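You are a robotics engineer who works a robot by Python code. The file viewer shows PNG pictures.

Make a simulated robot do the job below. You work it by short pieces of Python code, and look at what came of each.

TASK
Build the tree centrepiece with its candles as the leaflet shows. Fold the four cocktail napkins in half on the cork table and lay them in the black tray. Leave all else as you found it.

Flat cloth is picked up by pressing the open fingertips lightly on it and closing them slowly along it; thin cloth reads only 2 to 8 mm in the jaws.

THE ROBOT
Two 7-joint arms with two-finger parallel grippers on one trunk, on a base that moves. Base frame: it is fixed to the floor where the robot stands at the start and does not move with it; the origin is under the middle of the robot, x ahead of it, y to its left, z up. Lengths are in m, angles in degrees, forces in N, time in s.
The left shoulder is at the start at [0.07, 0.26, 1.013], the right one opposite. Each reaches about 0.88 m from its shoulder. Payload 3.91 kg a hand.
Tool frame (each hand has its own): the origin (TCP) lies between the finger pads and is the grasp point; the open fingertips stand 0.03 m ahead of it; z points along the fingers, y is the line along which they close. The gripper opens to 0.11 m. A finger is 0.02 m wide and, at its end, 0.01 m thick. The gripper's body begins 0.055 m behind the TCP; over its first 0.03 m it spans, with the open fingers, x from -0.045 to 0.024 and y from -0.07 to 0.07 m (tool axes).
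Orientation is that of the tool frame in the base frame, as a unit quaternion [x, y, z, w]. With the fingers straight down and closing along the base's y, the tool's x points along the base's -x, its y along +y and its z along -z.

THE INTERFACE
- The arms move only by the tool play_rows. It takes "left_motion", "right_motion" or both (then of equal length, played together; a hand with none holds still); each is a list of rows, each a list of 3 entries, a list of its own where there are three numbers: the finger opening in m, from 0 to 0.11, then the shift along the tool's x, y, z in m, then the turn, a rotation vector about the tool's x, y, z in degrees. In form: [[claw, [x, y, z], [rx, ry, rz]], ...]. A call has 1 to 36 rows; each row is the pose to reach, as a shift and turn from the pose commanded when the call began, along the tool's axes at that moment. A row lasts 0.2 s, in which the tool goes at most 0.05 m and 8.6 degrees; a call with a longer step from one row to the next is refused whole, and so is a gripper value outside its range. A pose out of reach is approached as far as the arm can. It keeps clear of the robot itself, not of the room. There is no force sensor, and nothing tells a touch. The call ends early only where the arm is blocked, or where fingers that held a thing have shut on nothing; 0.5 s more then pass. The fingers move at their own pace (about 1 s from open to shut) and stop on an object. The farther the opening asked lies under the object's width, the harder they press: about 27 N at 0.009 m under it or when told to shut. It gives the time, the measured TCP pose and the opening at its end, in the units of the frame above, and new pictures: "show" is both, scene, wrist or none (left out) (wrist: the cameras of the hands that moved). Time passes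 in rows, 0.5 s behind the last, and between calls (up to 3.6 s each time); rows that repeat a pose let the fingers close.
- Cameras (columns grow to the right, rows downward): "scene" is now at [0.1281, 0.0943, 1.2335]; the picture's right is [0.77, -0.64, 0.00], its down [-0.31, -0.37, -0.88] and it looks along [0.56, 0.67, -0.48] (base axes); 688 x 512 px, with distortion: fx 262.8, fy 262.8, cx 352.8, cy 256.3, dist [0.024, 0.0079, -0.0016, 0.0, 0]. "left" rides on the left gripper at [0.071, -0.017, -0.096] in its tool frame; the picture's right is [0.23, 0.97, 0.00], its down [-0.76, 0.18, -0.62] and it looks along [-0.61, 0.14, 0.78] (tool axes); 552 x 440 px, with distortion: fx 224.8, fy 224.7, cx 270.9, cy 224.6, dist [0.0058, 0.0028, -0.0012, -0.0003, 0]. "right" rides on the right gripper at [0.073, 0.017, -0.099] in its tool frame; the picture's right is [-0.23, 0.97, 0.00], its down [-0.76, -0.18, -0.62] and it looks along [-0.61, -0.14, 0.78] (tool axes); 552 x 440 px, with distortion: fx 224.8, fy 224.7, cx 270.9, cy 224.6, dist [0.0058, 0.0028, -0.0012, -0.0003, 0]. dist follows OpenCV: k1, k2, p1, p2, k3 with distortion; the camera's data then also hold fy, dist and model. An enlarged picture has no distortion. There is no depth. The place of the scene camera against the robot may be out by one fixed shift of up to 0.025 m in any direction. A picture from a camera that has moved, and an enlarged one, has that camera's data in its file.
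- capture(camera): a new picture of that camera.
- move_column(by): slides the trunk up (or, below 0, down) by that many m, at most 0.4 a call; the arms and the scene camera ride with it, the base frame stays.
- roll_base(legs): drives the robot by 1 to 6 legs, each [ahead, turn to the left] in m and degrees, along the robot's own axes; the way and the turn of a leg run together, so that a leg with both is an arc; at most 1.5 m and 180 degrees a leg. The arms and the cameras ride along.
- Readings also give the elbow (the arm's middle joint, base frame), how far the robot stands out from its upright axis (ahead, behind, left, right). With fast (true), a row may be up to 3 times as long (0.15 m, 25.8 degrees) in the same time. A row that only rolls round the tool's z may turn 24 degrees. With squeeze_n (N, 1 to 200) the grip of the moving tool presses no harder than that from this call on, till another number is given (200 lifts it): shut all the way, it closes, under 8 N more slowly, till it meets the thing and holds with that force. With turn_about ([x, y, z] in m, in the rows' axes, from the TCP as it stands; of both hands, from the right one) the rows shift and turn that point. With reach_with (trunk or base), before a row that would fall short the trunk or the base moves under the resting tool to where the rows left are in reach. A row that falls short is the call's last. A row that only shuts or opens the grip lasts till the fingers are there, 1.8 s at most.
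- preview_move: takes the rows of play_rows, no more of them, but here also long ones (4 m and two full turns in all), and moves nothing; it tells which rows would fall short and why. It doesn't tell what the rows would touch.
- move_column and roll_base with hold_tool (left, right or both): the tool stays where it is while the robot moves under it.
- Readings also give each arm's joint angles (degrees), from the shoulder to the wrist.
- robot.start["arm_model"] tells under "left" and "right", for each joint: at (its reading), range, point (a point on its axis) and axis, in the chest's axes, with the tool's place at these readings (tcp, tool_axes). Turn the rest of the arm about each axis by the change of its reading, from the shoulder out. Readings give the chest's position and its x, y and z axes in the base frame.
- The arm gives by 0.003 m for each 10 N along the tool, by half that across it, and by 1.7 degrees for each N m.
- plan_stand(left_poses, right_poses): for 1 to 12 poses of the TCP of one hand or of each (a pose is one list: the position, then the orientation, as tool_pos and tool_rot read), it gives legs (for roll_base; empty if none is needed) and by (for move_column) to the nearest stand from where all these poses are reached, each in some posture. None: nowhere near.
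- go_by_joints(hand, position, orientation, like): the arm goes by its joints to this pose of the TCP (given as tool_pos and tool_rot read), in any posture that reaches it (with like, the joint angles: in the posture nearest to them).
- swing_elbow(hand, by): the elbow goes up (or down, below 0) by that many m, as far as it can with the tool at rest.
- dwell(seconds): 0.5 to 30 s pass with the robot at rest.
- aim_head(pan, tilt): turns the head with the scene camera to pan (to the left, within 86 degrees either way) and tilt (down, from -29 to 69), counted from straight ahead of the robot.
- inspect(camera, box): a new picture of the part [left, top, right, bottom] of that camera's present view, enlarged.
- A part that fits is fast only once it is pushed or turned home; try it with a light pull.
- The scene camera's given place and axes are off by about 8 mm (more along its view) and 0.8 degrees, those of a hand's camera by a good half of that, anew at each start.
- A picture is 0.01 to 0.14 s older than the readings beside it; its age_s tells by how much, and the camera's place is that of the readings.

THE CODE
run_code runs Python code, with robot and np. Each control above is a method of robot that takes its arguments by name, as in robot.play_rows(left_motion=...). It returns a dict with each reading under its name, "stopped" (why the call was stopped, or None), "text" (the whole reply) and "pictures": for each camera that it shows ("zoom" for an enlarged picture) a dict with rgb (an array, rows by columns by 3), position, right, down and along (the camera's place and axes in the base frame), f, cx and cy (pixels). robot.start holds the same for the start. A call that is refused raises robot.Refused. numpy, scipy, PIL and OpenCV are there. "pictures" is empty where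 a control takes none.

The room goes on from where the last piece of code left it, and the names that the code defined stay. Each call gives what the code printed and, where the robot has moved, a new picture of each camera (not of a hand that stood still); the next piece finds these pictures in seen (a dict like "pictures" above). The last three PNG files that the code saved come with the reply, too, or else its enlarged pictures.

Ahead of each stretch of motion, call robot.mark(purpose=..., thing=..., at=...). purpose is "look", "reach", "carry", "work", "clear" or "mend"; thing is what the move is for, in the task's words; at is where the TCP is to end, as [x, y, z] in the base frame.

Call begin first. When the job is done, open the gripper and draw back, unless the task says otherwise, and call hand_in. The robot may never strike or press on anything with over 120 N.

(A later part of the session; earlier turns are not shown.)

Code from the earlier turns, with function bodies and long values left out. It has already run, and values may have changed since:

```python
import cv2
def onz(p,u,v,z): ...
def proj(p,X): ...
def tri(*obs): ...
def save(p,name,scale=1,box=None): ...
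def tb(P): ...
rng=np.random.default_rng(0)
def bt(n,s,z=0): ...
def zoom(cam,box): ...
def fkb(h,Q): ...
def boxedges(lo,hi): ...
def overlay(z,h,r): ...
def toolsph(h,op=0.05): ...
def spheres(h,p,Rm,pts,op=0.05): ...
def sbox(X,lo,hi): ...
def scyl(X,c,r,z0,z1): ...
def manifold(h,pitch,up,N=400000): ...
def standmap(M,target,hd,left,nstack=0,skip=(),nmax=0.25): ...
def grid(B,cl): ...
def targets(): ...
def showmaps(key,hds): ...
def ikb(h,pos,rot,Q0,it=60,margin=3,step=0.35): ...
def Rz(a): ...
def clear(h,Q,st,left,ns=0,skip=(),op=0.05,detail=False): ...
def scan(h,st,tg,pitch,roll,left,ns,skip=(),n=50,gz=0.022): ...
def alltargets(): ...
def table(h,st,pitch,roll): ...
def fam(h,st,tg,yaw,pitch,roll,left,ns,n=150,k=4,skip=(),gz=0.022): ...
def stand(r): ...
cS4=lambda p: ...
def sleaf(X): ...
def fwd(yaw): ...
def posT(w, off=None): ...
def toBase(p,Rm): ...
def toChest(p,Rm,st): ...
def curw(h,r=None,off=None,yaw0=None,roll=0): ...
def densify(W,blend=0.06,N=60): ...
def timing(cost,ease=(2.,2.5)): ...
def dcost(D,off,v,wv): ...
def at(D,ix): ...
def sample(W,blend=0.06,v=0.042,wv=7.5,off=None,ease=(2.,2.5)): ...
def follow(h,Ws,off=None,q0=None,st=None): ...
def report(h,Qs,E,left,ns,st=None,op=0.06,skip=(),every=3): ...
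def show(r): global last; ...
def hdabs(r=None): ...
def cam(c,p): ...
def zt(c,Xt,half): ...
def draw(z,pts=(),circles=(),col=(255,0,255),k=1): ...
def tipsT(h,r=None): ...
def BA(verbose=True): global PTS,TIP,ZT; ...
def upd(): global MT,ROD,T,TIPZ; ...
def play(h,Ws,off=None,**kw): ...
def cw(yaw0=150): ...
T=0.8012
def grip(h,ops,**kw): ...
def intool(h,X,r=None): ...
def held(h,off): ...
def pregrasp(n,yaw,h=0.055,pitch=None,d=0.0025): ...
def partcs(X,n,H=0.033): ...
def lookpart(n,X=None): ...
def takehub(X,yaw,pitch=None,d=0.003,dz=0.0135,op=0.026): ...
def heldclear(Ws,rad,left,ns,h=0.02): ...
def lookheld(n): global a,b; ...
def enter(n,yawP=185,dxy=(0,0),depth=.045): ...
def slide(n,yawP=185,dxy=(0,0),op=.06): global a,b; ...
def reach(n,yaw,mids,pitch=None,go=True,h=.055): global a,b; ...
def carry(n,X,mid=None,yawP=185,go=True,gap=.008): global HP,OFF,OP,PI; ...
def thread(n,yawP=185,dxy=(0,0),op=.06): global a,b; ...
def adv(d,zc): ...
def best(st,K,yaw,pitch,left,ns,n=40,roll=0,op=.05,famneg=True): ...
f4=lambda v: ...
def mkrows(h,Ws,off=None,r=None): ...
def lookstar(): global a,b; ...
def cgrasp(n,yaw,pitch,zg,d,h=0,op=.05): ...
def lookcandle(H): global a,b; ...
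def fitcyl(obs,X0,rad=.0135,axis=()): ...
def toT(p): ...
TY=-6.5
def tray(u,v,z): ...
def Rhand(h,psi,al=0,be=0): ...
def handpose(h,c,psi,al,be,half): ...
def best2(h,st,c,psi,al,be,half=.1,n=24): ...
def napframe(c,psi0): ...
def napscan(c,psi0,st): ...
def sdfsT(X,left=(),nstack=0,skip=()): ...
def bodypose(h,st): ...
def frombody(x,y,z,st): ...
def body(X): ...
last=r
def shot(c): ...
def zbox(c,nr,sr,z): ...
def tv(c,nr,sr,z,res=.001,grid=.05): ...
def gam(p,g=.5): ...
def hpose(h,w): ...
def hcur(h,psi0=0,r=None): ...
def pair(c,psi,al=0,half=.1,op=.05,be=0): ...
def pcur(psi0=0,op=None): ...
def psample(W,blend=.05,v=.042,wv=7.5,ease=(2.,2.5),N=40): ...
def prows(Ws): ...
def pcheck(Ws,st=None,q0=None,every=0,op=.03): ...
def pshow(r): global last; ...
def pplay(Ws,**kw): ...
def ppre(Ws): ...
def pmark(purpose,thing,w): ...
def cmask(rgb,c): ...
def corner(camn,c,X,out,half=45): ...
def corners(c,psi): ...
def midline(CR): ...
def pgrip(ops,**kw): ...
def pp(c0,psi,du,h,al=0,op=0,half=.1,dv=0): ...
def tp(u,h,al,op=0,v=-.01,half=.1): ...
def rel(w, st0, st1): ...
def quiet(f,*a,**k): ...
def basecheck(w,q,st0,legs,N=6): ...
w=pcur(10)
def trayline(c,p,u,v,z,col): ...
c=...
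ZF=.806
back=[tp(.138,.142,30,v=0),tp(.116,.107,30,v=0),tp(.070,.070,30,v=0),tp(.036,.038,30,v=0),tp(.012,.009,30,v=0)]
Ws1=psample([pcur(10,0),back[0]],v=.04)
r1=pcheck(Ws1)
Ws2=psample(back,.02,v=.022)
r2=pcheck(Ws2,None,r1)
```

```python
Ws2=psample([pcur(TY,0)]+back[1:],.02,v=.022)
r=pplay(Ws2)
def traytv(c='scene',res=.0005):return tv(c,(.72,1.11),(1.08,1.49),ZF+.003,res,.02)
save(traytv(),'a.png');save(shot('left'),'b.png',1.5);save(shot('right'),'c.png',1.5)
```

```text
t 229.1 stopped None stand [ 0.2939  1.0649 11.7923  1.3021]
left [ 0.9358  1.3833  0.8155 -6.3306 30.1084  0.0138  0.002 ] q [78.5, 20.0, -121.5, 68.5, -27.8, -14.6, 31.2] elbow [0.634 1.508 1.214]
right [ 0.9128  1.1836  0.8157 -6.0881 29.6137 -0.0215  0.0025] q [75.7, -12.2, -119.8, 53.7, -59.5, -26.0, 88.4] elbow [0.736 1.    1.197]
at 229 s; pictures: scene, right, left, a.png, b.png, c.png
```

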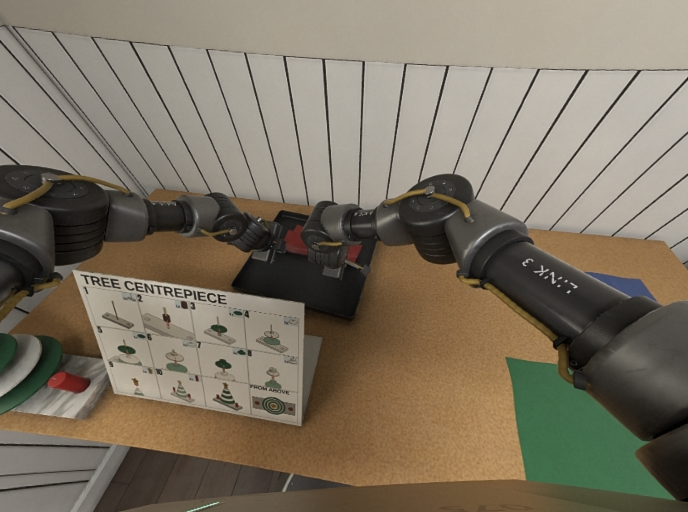

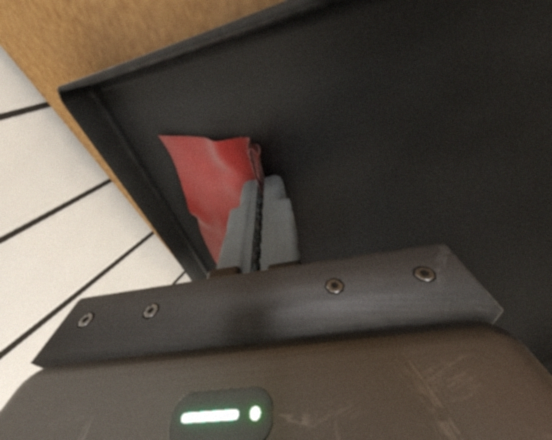

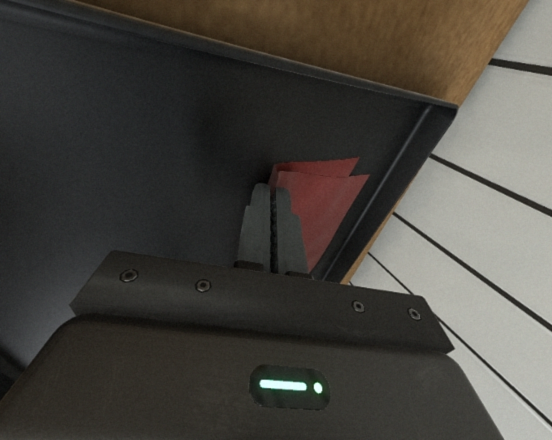

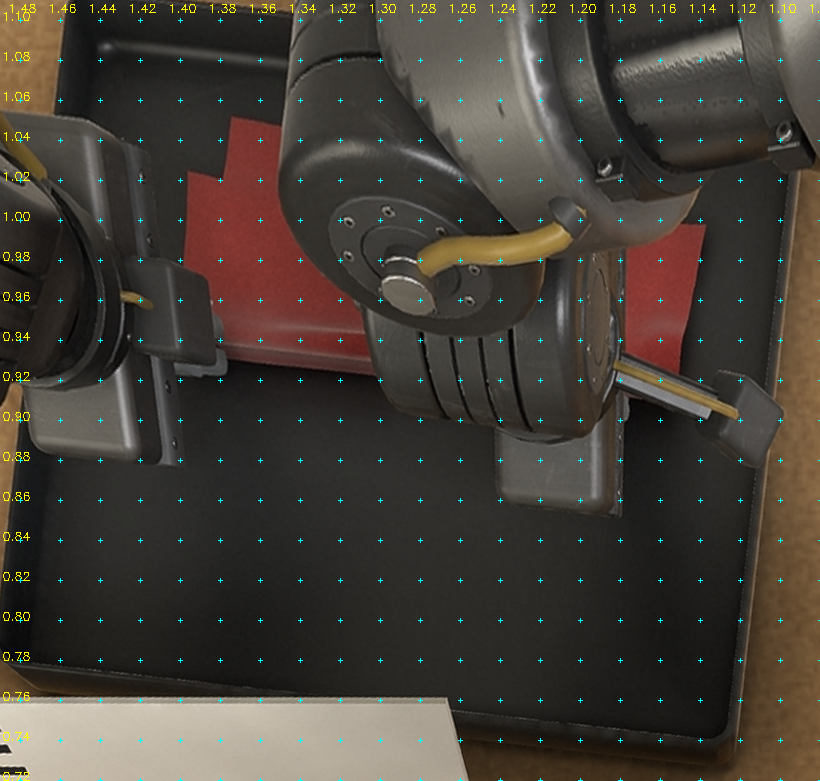

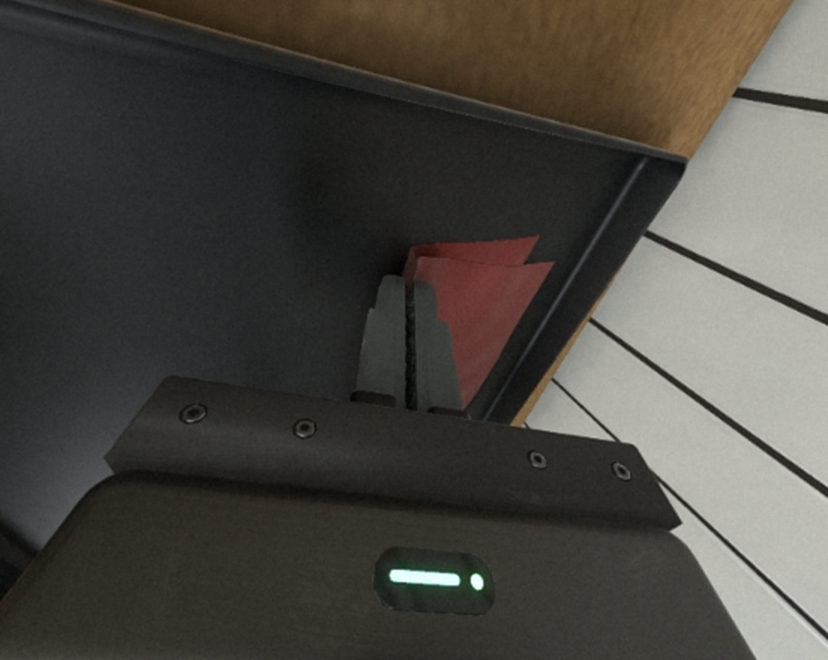

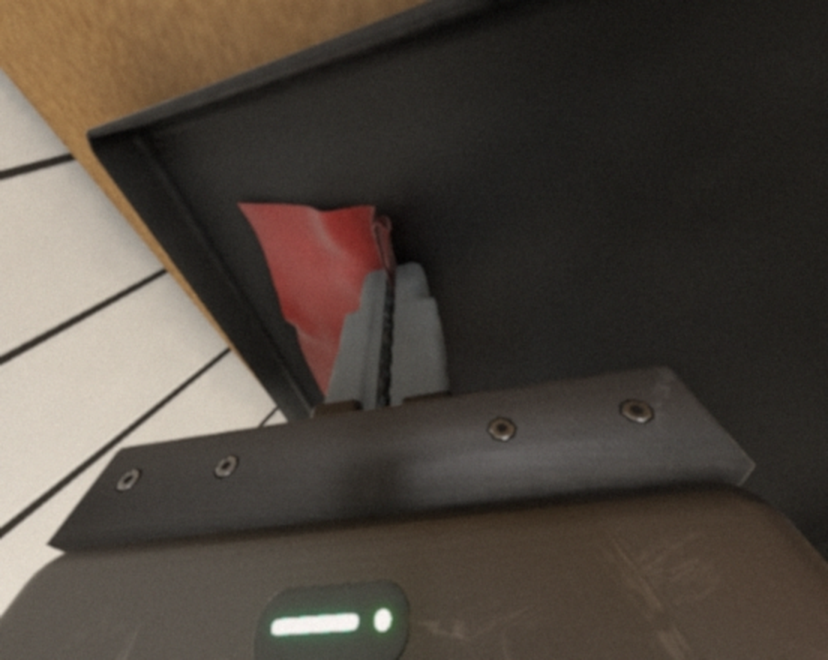

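```python
def br(p,g=.6):return (255*(p['rgb']/255.)**g).astype(np.uint8)
save(br(zoom('left',[250,130,390,242])),'a.png',1.5);save(br(zoom('right',[150,110,300,230])),'b.png',1.5);save(br(zoom('scene',[265,205,375,287])),'c.png',1.5)
```

```text
at 229 s; pictures: a.png, b.png, c.png
```

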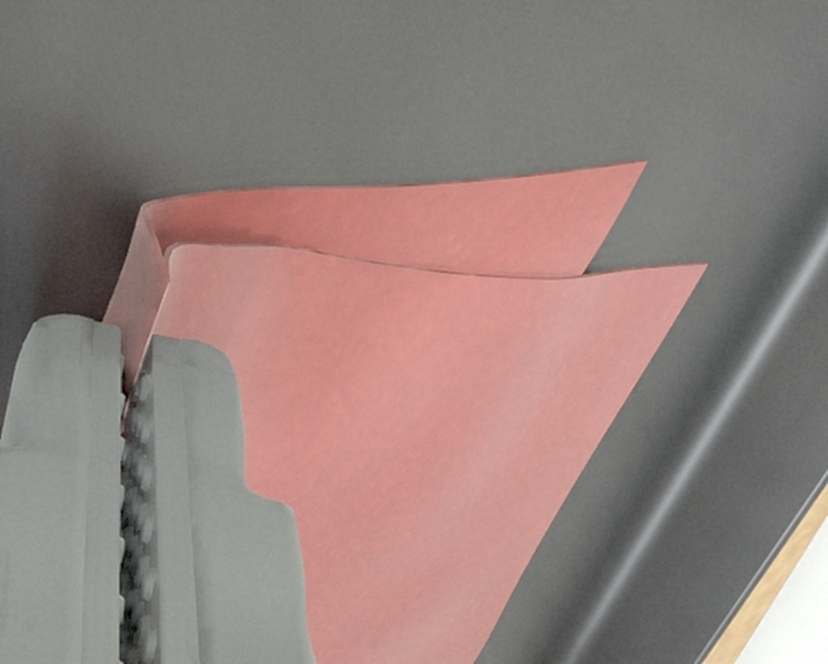

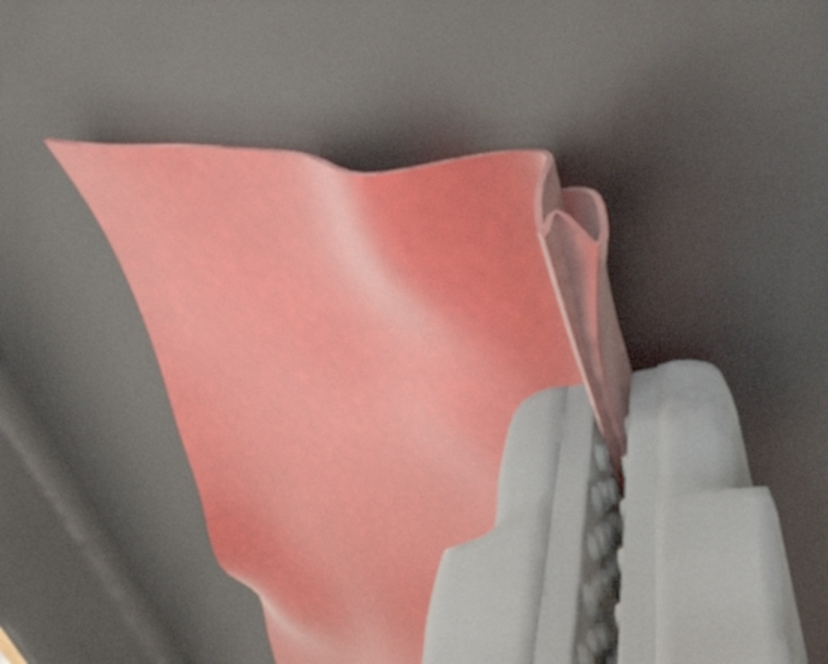

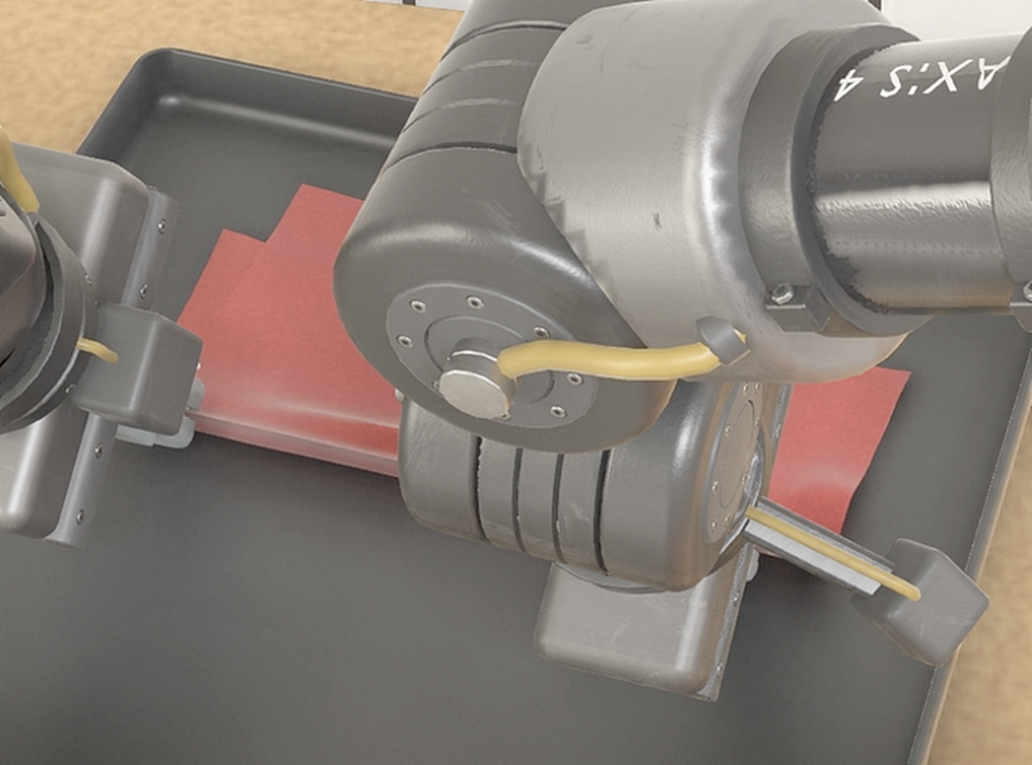

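```python
Wa=[tp(.008,.010,30,v=0),tp(.003,.011,30,v=0),tp(0,.013,30,v=0)]
pmark('carry','red cocktail napkin',Wa[-1]);r=pplay(Wa)
Wb=[tp(0,.014,30,v=0,op=.02),tp(-.001,.016,30,v=0,op=.022)]+psample([tp(-.001,.016,30,v=0,op=.022),tp(-.02,.05,30,v=0,op=.03),tp(-.03,.11,25,v=0,op=.034)],.02,v=.03)
rr=pcheck(Wb)
pmark('clear','red cocktail napkin',Wb[-1]);r=pplay(Wb)
save(br(zoom('left',[250,60,450,220])),'a.png',1.5);save(br(zoom('right',[90,60,290,220])),'b.png',1.5);save(traytv(),'c.png')
```

```text
t 230.3 stopped None stand [ 0.2942  1.0649 11.7923  1.3021]
left [ 0.9243  1.3843  0.8184 -6.7417 30.0819  0.07    0.002 ] q [79.1, 21.8, -121.5, 72.3, -27.8, -16.4, 31.3] elbow [0.63  1.519 1.218]
right [ 0.9021  1.1857  0.8186 -6.3866 30.1472 -0.4251  0.0025] q [75.7, -12.7, -119.1, 55.7, -61.8, -27.9, 91.1] elbow [0.734 1.002 1.198]
left 6 [  91.   27. -119.   87.  -43.  -14.   41.] [0.62 1.55 1.3 ] e0.000 arm 0.117 leaf tool 0.113 tray self 0.30
rows 7 max err 0.0000 min arm 0.064 leaf min tool 0.035 tray @0 max dq 6.0
right 6 [  86.   -9. -109.   72.  -76.  -23.  101.] [0.76 0.98 1.27] e0.000 arm 0.096 leaf tool 0.111 leaf self 0.20
rows 7 max err 0.0000 min arm 0.082 leaf min tool 0.035 tray @0 max dq 5.0
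arm to arm 0.090
t 232.4 stopped None stand [ 0.2944  1.0648 11.7923  1.3011]
left [ 0.8952  1.3871  0.9168 -6.6629 24.8169 -0.0682  0.0352] q [91.7, 26.4, -118.6, 87.4, -43.9, -14.1, 41.0] elbow [0.624 1.546 1.297]
right [ 0.8716  1.189   0.9158 -6.9049 25.2911  0.4902  0.0338] q [87.4, -9.0, -111.4, 73.6, -74.2, -21.5, 103.1] elbow [0.758 0.985 1.273]
at 232 s; pictures: scene, right, left, a.png, b.png, c.png
```

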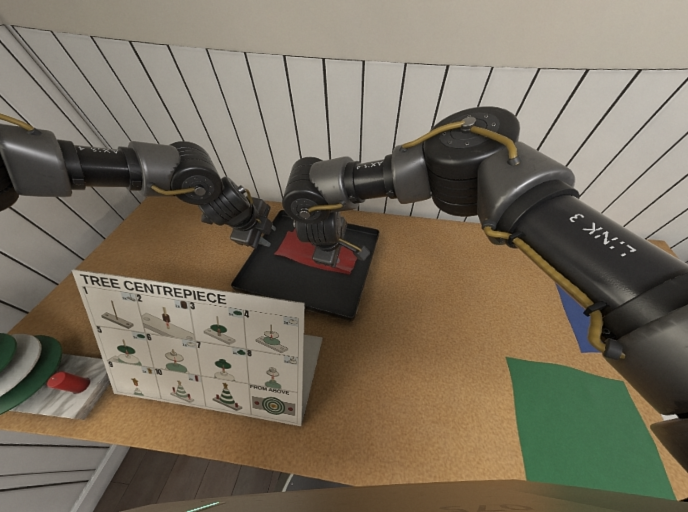

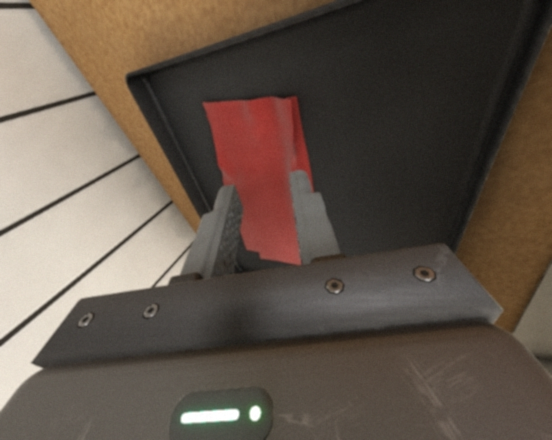

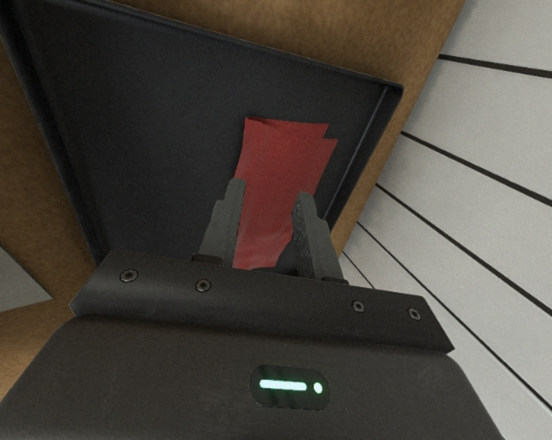

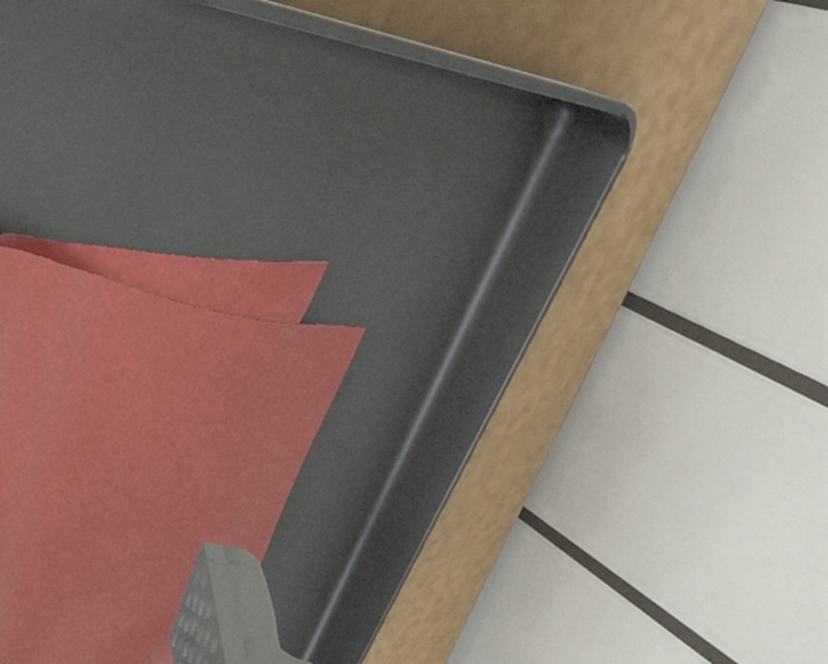

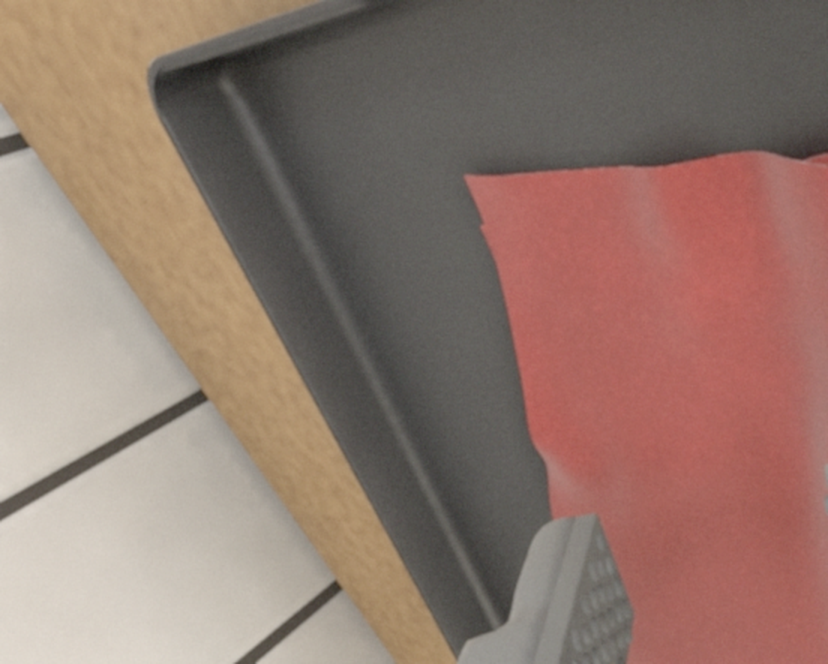

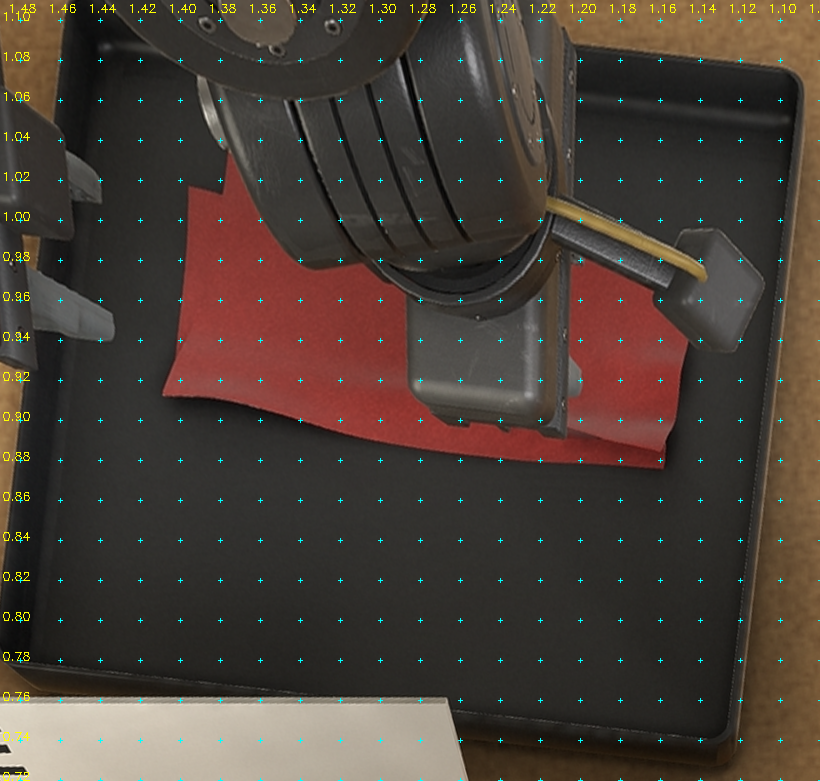

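```python
def ntv(c,nr=(.86,1.08),sr=(1.11,1.44),z=None,res=.0004):
    z=ZF+.002 if z is None else z
    im=tv(c,nr,sr,z,res,.02);im=im['rgb'] if isinstance(im,dict) else np.array(im);return (255*(im/255.)**.65).astype(np.uint8)
save(ntv('left'),'a.png');save(ntv('right'),'b.png');save(br(zoom('right',[230,70,340,158])),'c.png',1.5)
```

```text
at 232 s; pictures: a.png, b.png, c.png
```

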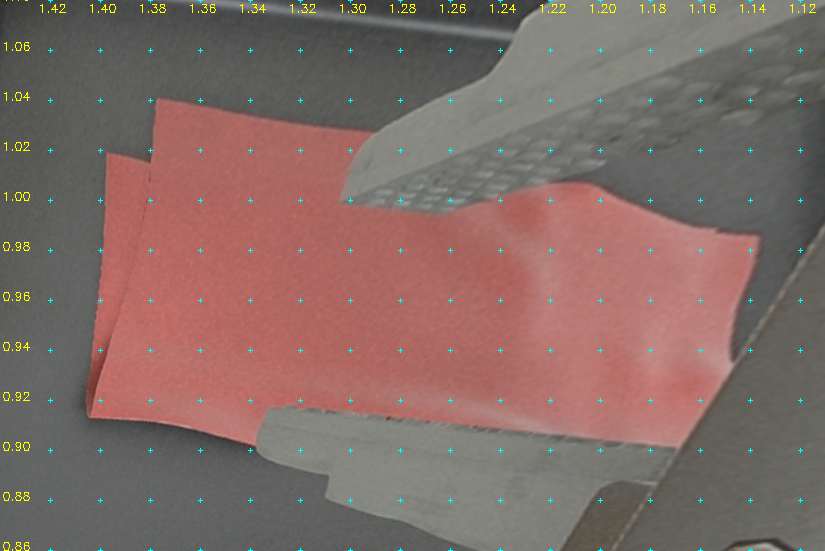

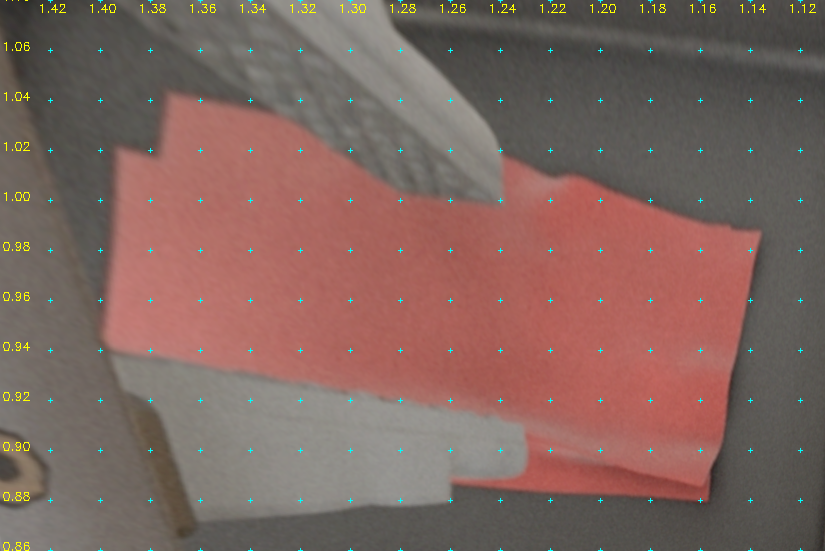

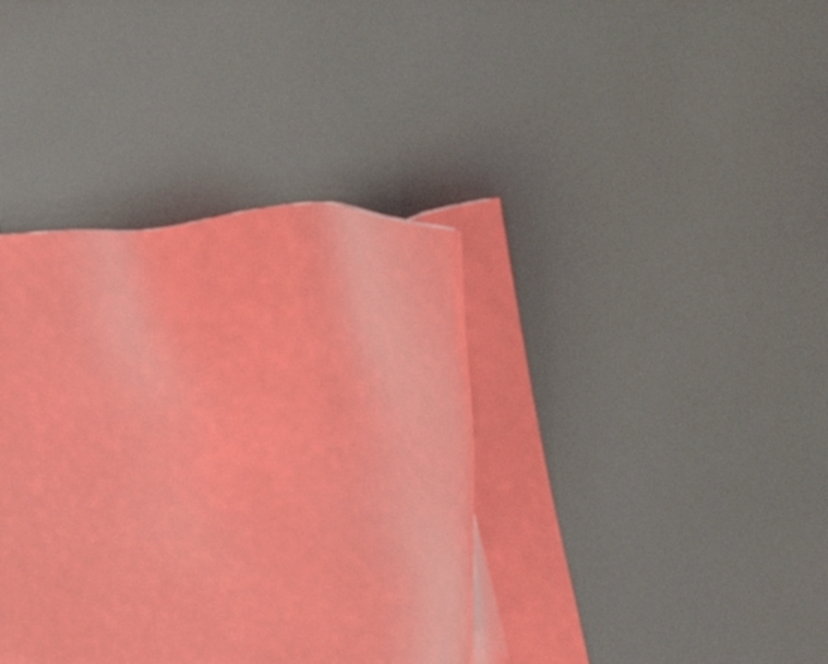

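```python
def fcorner(c,col,X,out,z=None):
    o=corner(c,col,np.array(X),np.array(out)/np.linalg.norm(out));return o
for X,out in (((1.041,1.377,.806),(1,.8,0)),((.987,1.136,.808),(1,-1.2,0))):
    O=[corner(c,'red',np.array(X),np.array(out)/np.linalg.norm(out)) for c in('left','right')]
    for z in(.802,.804,.806,.808):print(z,[tb(onz(*o,z))[:2].round(4) for o in O])
wl=pcur(TY)
for al in(15,20,25,30,35):
    w=wl.copy();w[:7]=[1.032,1.355,.81,TY,al,0,0];r,t=quiet(pcheck,psample([wl,w]));print(al,r['ok'],t.split('\n')[0],t.split('\n')[1],t.split('\n')[-2])
```

```text
0.802 [array([1.0468, 1.3743]), array([1.0495, 1.3794])]
0.804 [array([1.045 , 1.3752]), array([1.0471, 1.3771])]
0.806 [array([1.0431, 1.3761]), array([1.0448, 1.3748])]
0.808 [array([1.0412, 1.377 ]), array([1.0424, 1.3725])]
0.802 [array([0.9901, 1.1267]), array([0.9927, 1.1364])]
0.804 [array([0.9887, 1.1298]), array([0.9908, 1.1363])]
0.806 [array([0.9873, 1.1328]), array([0.989 , 1.1362])]
0.808 [array([0.9859, 1.1359]), array([0.9872, 1.1361])]
15 False left 5 [  72.   -9. -145.   10.  -32.   34.   39.] [0.66 1.33 1.16] e0.037 arm 0.024 leaf tool 0.045 tray self 0.19 rows 6 max err 0.0367 min arm 0.024 leaf min tool 0.045 tray @5 max dq 36.0 arm to arm 0.029
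20 False left 5 [  73.   -6. -145.   17.  -27.   27.   42.] [0.67 1.35 1.17] e0.023 arm 0.033 leaf tool 0.038 tray self 0.20 rows 6 max err 0.0228 min arm 0.027 leaf min tool 0.038 tray @5 max dq 24.0 arm to arm 0.035
25 False left 5 [  72.   -6. -145.   15.  -24.   25.   42.] [0.66 1.35 1.16] e0.010 arm 0.022 leaf tool 0.032 tray self 0.20 rows 6 max err 0.0096 min arm 0.022 leaf min tool 0.032 tray @5 max dq 29.0 arm to arm 0.039
30 False left 5 [  69.   -6. -133.   12.  -26.   19.   31.] [0.66 1.34 1.15] e0.000 arm 0.012 leaf tool 0.025 tray self 0.20 rows 6 max err 0.0000 min arm 0.012 leaf min tool 0.025 tray @5 max dq 19.0 arm to arm 0.047
35 True left 5 [  72.    3. -122.   31.  -24.    2.   26.] [0.66 1.4  1.17] e0.000 arm 0.029 leaf tool 0.021 tray self 0.23 rows 6 max err 0.0000 min arm 0.029 leaf min tool 0.021 tray @5 max dq 13.0 arm to arm 0.077
at 232 s; pictures: 493_zoom.png, 495_zoom.png, 497_zoom.png
```

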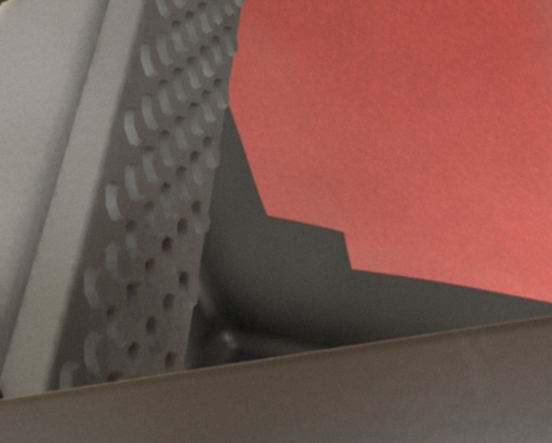

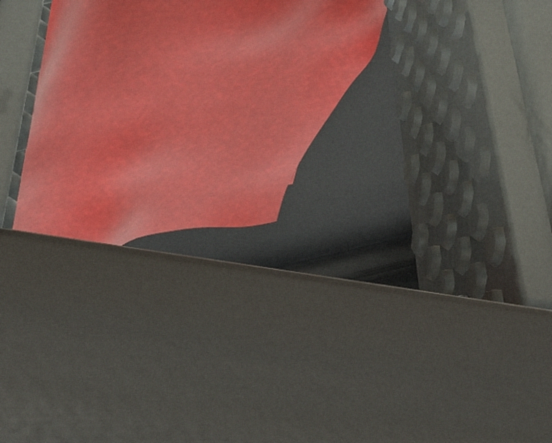

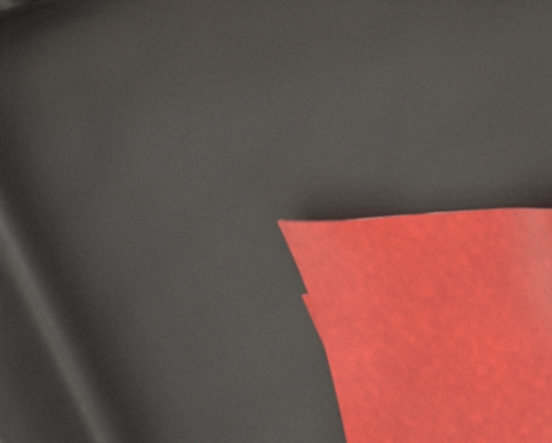

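```python
st=stand(last)
q0=np.array(last['left_joint angles'],float)
def scanL(w,st,n=60):
    p,Rm=toChest(*hpose('left',w),st);Q0=np.array([75,15,-120,50,-30,0,30.])+rng.normal(size=(n,7))*[15,20,25,20,35,30,50]
    Q,e=ikb('left',p,Rm,Q0,it=40,margin=5,step=.5);a_,t,ds=clear('left',Q,st,[],0,op=.01);ok=(e<1e-3)&(Q[:,3]>15)
    if not ok.any():return 'none'
    i=np.where(ok,a_,-1).argmax();return 'best %.3f med %.3f tool %.3f'%(a_[i],np.median(a_[ok]),t[i]),Q[i].round(0)
for ps,al,be in((-6,35,0),(5,35,0),(5,40,0),(15,40,0),(5,45,0),(5,35,10),(5,35,-10),(90,0,45),(90,0,-45),(-90,0,45),(-90,0,-45)):
    print(ps,al,be,scanL([1.035,1.36,.81,ps,al,be,0],st))
for st2 in([.35,1.08,12,1.302],[.35,1.08,5,1.302],[.35,1.08,0,1.302],[.36,1.1,-5,1.302]):print(st2,scanL([1.035,1.36,.81,-6,30,0,0],np.array(st2)))
```

```text
-6 35 0 ('best 0.040 med 0.024 tool 0.027', array([  75.,    0., -142.,   32.,  -15.,    8.,   44.]))
5 35 0 ('best 0.040 med 0.027 tool 0.027', array([  75.,   -3., -142.,   30.,  -22.,    3.,   54.]))
5 40 0 ('best 0.046 med 0.024 tool 0.023', array([  76.,   -0., -142.,   38.,  -18.,   -6.,   55.]))
15 40 0 ('best 0.038 med 0.017 tool 0.023', array([  74.,   -5., -142.,   33.,  -26.,   -7.,   64.]))
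5 45 0 ('best 0.044 med 0.021 tool 0.020', array([  75.,    1., -142.,   43.,  -14.,  -14.,   55.]))
5 35 10 ('best 0.037 med 0.015 tool 0.026', array([  74.,    2., -142.,   32.,  -11.,   10.,   53.]))
5 35 -10 ('best -0.011 med -0.014 tool 0.026', array([ 61.,  -3., -68.,  21., -25., -36., -16.]))
90 0 45 ('best 0.023 med -0.026 tool 0.019', array([  71.,    7., -124.,   43.,  -14.,  -14.,  122.]))
90 0 -45 none
-90 0 45 none
-90 0 -45 ('best 0.043 med 0.042 tool 0.026', array([  75.,    3., -142.,   43.,  -10.,  -12.,  -40.]))
[0.35, 1.08, 12, 1.302] ('best 0.107 med 0.058 tool 0.030', array([  82.,    5., -142.,   54.,  -19.,   -2.,   49.]))
[0.35, 1.08, 5, 1.302] ('best 0.119 med 0.087 tool 0.030', array([  85.,   15., -142.,   66.,  -18.,   -9.,   50.]))
[0.35, 1.08, 0, 1.302] ('best 0.119 med 0.103 tool 0.030', array([  84.,   25., -136.,   72.,  -21.,  -15.,   46.]))
[0.36, 1.1, -5, 1.302] ('best 0.119 med 0.119 tool 0.030', array([  87.,   29., -142.,   81.,  -19.,  -20.,   52.]))
at 232 s; pictures: none, as the robot has not moved
```

```python
for hd in(0,-5,-10,-15,-20):
    for al in(20,30):print(hd,al,scanL([1.035,1.36,.81,-6,al,0,0],np.r_[st[:2],hd,st[3]]))
for hd in(-55,-65,-75,-85):napscan('green',-90,np.r_[st[:2],hd,st[3]])
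```

```text
0 20 ('best 0.098 med 0.081 tool 0.035', array([  80.,   13., -142.,   40.,  -26.,   17.,   46.]))
0 30 ('best 0.107 med 0.085 tool 0.030', array([  82.,   18., -142.,   54.,  -17.,   -1.,   48.]))
-5 20 ('best 0.127 med 0.103 tool 0.035', array([  83.,   22., -142.,   51.,  -25.,   10.,   48.]))
-5 30 ('best 0.119 med 0.084 tool 0.030', array([  83.,   28., -138.,   62.,  -18.,   -6.,   45.]))
-10 20 ('best 0.136 med 0.124 tool 0.035', array([  83.,   32., -135.,   59.,  -28.,    4.,   44.]))
-10 30 ('best 0.119 med 0.088 tool 0.030', array([  81.,   38., -132.,   68.,  -21.,  -11.,   41.]))
-15 20 ('best 0.136 med 0.121 tool 0.035', array([  82.,   42., -128.,   65.,  -32.,   -2.,   40.]))
-15 30 ('best 0.119 med 0.119 tool 0.030', array([  85.,   43., -142.,   74.,  -15.,  -13.,   47.]))
-20 20 ('best 0.136 med 0.136 tool 0.035', array([  87.,   47., -142.,   72.,  -23.,   -2.,   48.]))
-20 30 ('best 0.119 med 0.119 tool 0.030', array([  86.,   51., -142.,   79.,  -14.,  -16.,   45.]))
green -90 [  0.29   1.06 -55.     1.3 ]  116 116 |  182 306 |  134 134
green -90 [  0.29   1.06 -65.     1.3 ]  116 116 |  189 306 |  134   .
green -90 [  0.29   1.06 -75.     1.3 ]  116 116 |  206 306 |  134 134
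green -90 [  0.29   1.06 -85.     1.3 ]  116   . |  231   . |  134 134
at 232 s; pictures: none, as the robot has not moved
```

```python
def one(h,Ws,**kw):
    rows=prows(Ws)[h+'_motion'];r=robot.play_rows(**{h+'_motion':rows},**kw);pshow(r)
    if r['stopped']:print(r['text'])
    return r
def setl(w,l):w=w.copy();w[:7]=l;return w
tgt=[1.043,1.353,.822,TY,20,0,0]
robot.mark(purpose='mend',thing='red cocktail napkin',at=toBase(*hpose('left',np.array(tgt)))[0].tolist())
r=robot.roll_base(legs=[[0,-22]],hold_tool='left');pshow(r)
w0=pcur(-10);Ws=psample([w0,setl(w0,[1.02,1.357,.875,TY,21,0,0]),setl(w0,tgt)],.04,v=.036);rr=pcheck(Ws,every=2)
if rr['ok'] and not r['stopped']:
    r=one('left',Ws)
save(br(zoom('left',[170,100,370,260])),'a.png',1.5);save(ntv('scene'),'b.png')
```

```text
t 236.4 stopped None stand [  0.2939   1.0649 -10.0165   1.3014]
left [ 0.8934  1.3895  0.9163 -6.4103 24.916  -0.0858  0.0352] q [95.6, 60.4, -124.4, 109.6, -43.8, -25.5, 45.2] elbow [0.67  1.584 1.304]
right [  0.8758   0.9655   0.9156 -28.8129  24.8765   0.2944   0.0338] q [87.0, -9.0, -110.9, 73.0, -74.7, -21.3, 102.7] elbow [0.695 0.819 1.271]
left 0 [  95.   58. -124.  106.  -43.  -24.   45.] [0.68 1.57 1.3 ] e0.000 arm 0.129 leaf tool 0.109 tray self 0.35
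2 [  92.   49. -123.   90.  -42.  -15.   42.] [0.72 1.53 1.29] e0.000 arm 0.165 leaf tool 0.091 tray self 0.34
4 [  86.   39. -123.   69.  -39.   -4.   38.] [0.75 1.47 1.26] e0.000 arm 0.150 leaf tool 0.070 tray self 0.33
6 [  81.   33. -123.   56.  -36.    2.   36.] [0.76 1.43 1.23] e0.000 arm 0.129 leaf tool 0.037 tray self 0.31
rows 7 max err 0.0000 min arm 0.129 leaf min tool 0.037 tray @6 max dq 11.0
right 0 [  87.   -9. -111.   73.  -75.  -21.  103.] [0.7  0.82 1.27] e0.000 arm 0.193 leaf tool 0.139 table self 0.20
2 [  87.   -9. -111.   73.  -75.  -21.  103.] [0.7  0.82 1.27] e0.000 arm 0.193 leaf tool 0.139 table self 0.20
4 [  87.   -9. -111.   73.  -75.  -21.  103.] [0.7  0.82 1.27] e0.000 arm 0.193 leaf tool 0.139 table self 0.20
6 [  87.   -9. -111.   73.  -75.  -21.  103.] [0.7  0.82 1.27] e0.000 arm 0.193 leaf tool 0.139 table self 0.20
rows 7 max err 0.0000 min arm 0.193 leaf min tool 0.139 table @4 max dq 0.0
arm to arm 0.263
t 238.3 stopped None stand [ 0.2941  1.0648 -9.9929  1.3063]
left [ 1.0422  1.3524  0.8215 -6.4808 20.1455  0.1159  0.0008] q [79.3, 33.3, -121.2, 55.8, -36.6, 0.7, 34.4] elbow [0.757 1.436 1.229]
right [  0.876    0.9657   0.9155 -28.8129  24.8765   0.2944   0.0338] q [86.5, -9.1, -111.2, 72.6, -74.2, -21.6, 102.4] elbow [0.695 0.82  1.273]
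at 238 s; pictures: scene, right, left, a.png, b.png
```

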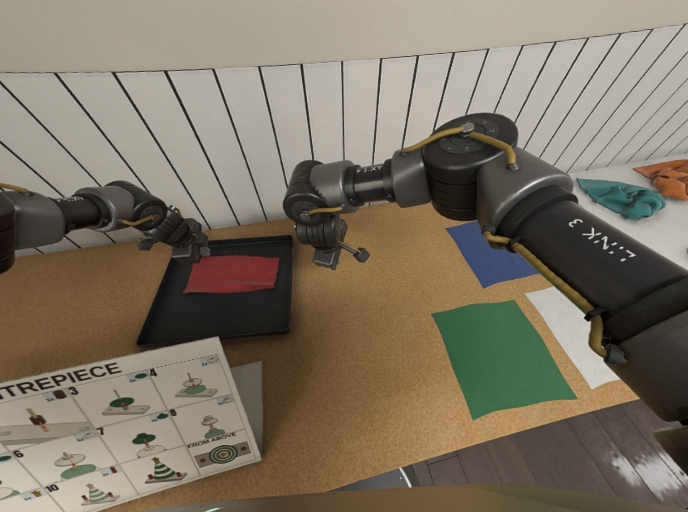

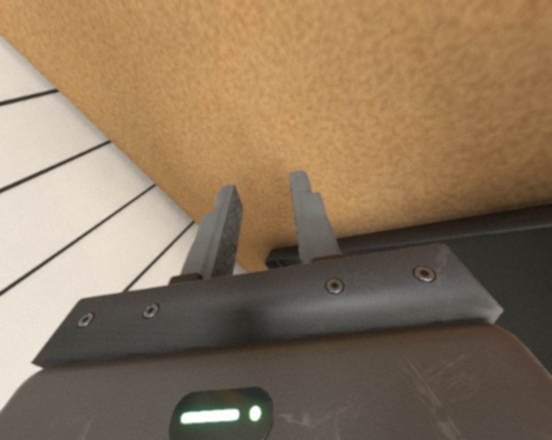

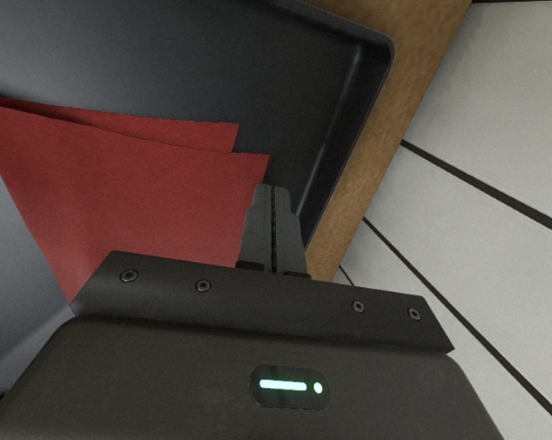

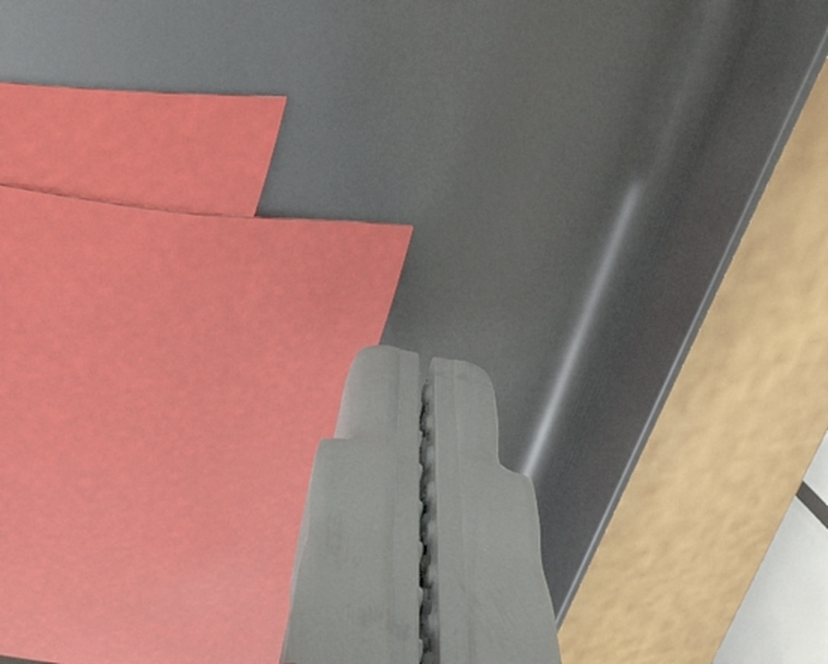

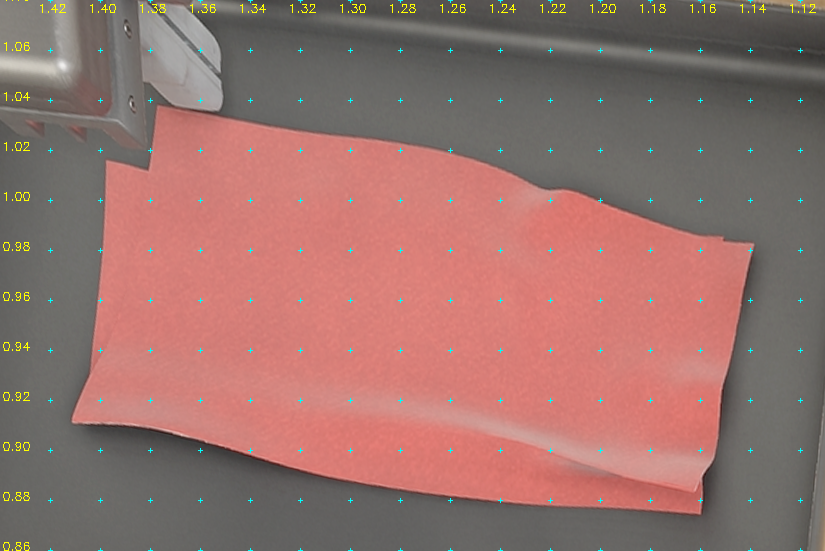

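```python
z=zoom('left',[170,100,370,260]);z=cam('left',z)
for nm,(u,v) in(('T',(412/1.5,226/1.5)),('B',(286/1.5,97/1.5)),('X',(255/1.5,216/1.5)),('Tedge',(381/1.5,343/1.5))):
    print(nm,[tb(onz(z,u,v,zz))[:2].round(4) for zz in(.803,.805,.807)])
o=corner('scene','red',np.array([1.041,1.377,.805]),np.array([1,.8,0])/1.28,half=20)
print([tb(onz(*o,zz))[:2].round(4) for zz in(.803,.805,.807)]);X,e=tri(o,(z,412/1.5,226/1.5));print(tb(X),e)
```

```text
T [array([1.0448, 1.3746]), array([1.044 , 1.3756]), array([1.0432, 1.3765])]
B [array([1.0226, 1.3953]), array([1.0221, 1.396 ]), array([1.0216, 1.3966])]
X [array([1.0181, 1.3773]), array([1.0177, 1.3782]), array([1.0172, 1.3791])]
Tedge [array([1.0416, 1.3521]), array([1.0408, 1.3534]), array([1.04  , 1.3547])]
[array([1.0425, 1.3799]), array([1.0407, 1.3788]), array([1.0388, 1.3778])]
[1.0414 1.3776 0.8068] [0.0019257847731023125, 0.0019257847731023198]
at 238 s; pictures: 504_zoom.png, 506_zoom.png
```

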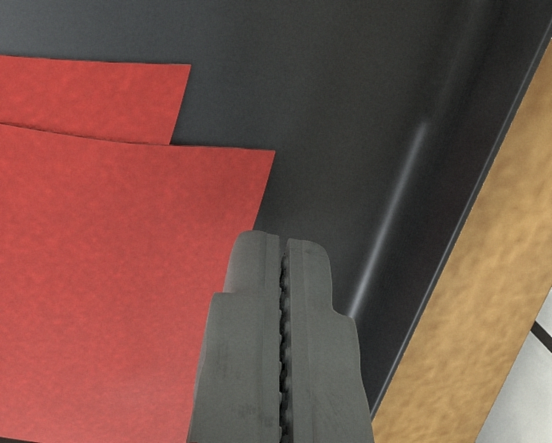

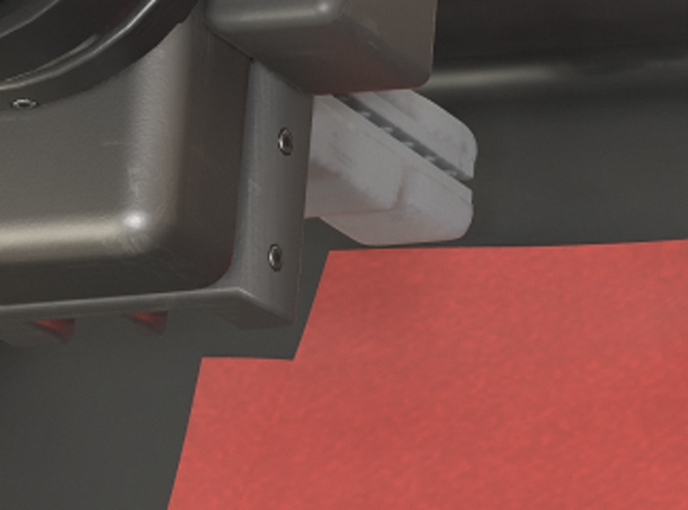

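```python
w0=pcur(-10);L=lambda n,s,z,al=20,op=0:setl(w0,[n,s,z,TY,al,0,op])
Ws=[L(1.0425,1.353,.813),L(1.0425,1.353,.8085),L(1.0425,1.353,.8062)]+[L(1.0425-.013*t,1.353+.022*t,.8062) for t in(.1,.35,.62,.87,1)]
robot.mark(purpose='mend',thing='red cocktail napkin',at=toBase(*hpose('left',Ws[-1][:7]))[0].tolist())
r=one('left',Ws)
save(br(zoom('left',[120,70,370,270])),'a.png',1.5);save(ntv('scene',z=.8055),'b.png')
```

```text
t 240.3 stopped None stand [ 0.2935  1.0647 -9.9986  1.3063]
left [ 1.0309  1.3748  0.8092 -6.4713 19.8987  0.1721  0.0005] q [77.7, 35.8, -120.9, 56.6, -35.0, 0.6, 32.6] elbow [0.749 1.451 1.222]
right [  0.8754   0.9656   0.9157 -28.9072  24.8922   0.3154   0.0338] q [86.5, -9.1, -111.2, 72.6, -74.2, -21.6, 102.4] elbow [0.695 0.82  1.273]
at 240 s; pictures: scene, left, a.png, b.png
```

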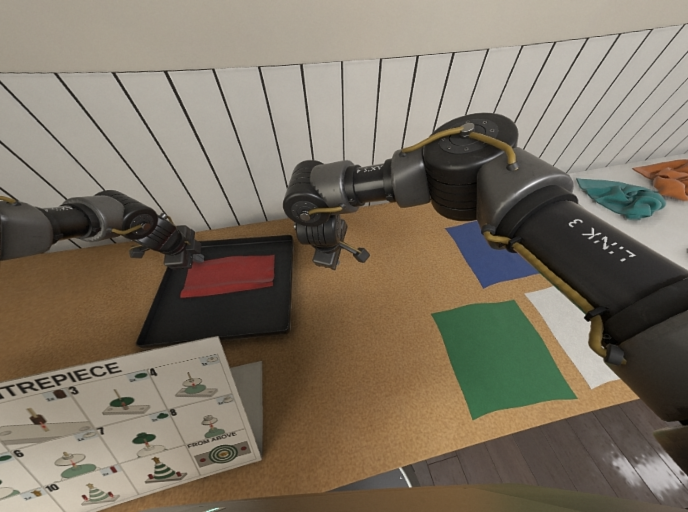

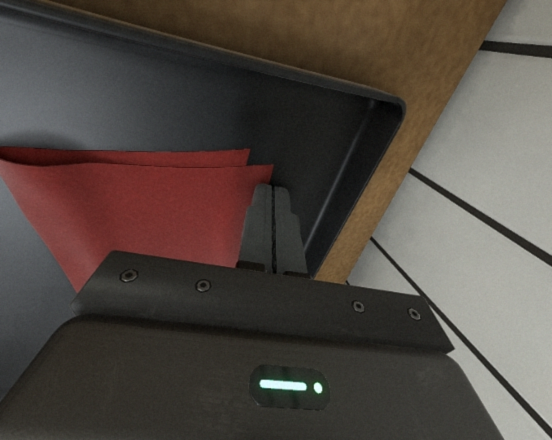

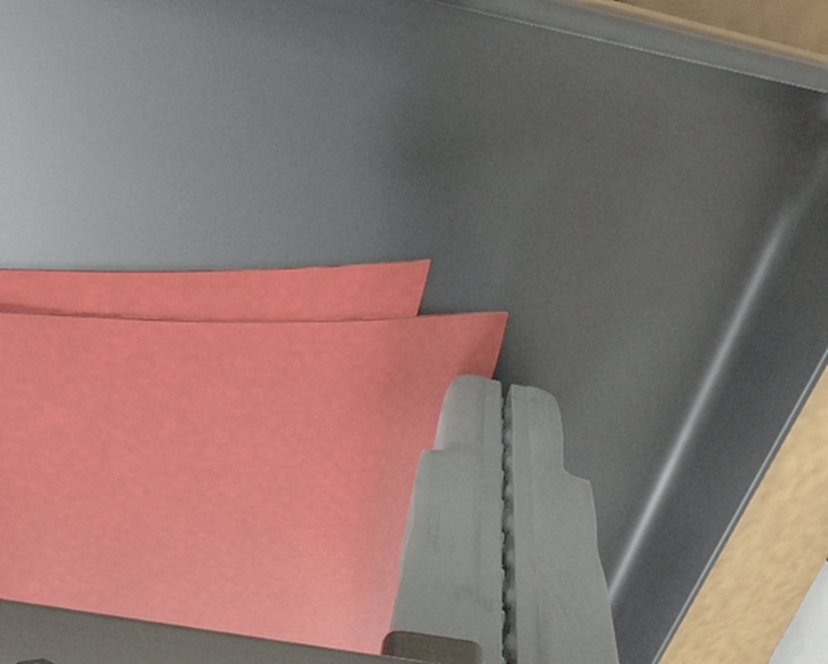

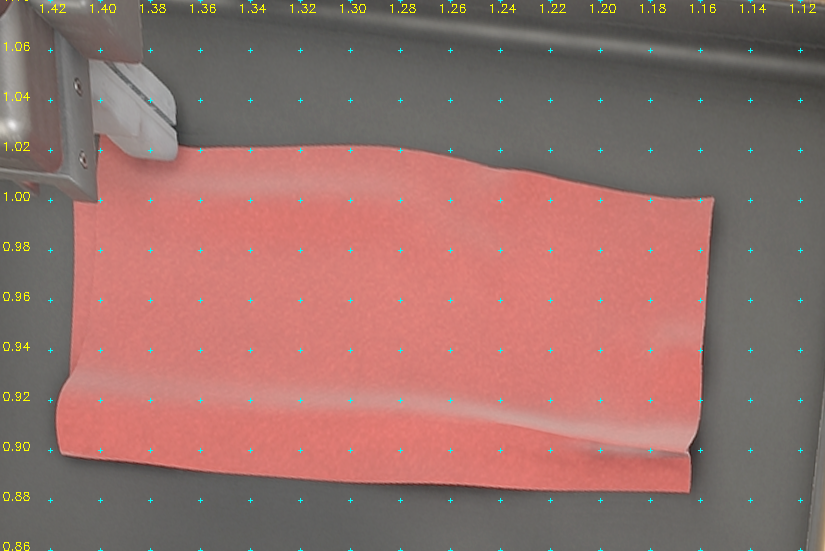

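```python
z=cam('left',zoom('left',[120,70,370,270]))
A_=tb(onz(z,507/1.5,312/1.5,.807));B_=tb(onz(z,430/1.5,259/1.5,.807));print(A_,B_,np.linalg.norm(A_-B_))
save(tv('scene',(.40,1.08),(.15,.82),T+.001,.0008,.05),'a.png')
print(napframe('green',-90),napframe('white',-90),napframe('blue',0),napframe('blue',-90))
```

```text
[1.0302 1.3981 0.807 ] [1.0141 1.4091 0.807 ] 0.019484121774911215
(array([0.5756, 0.6232]), np.float64(-92.7683032235702)) (array([0.5804, 0.3325]), np.float64(-91.87174590726852)) (array([0.8779, 0.4367]), np.float64(1.4652131408674605)) (array([0.8779, 0.4367]), np.float64(-88.53478685913254))
at 240 s; pictures: a.png
```

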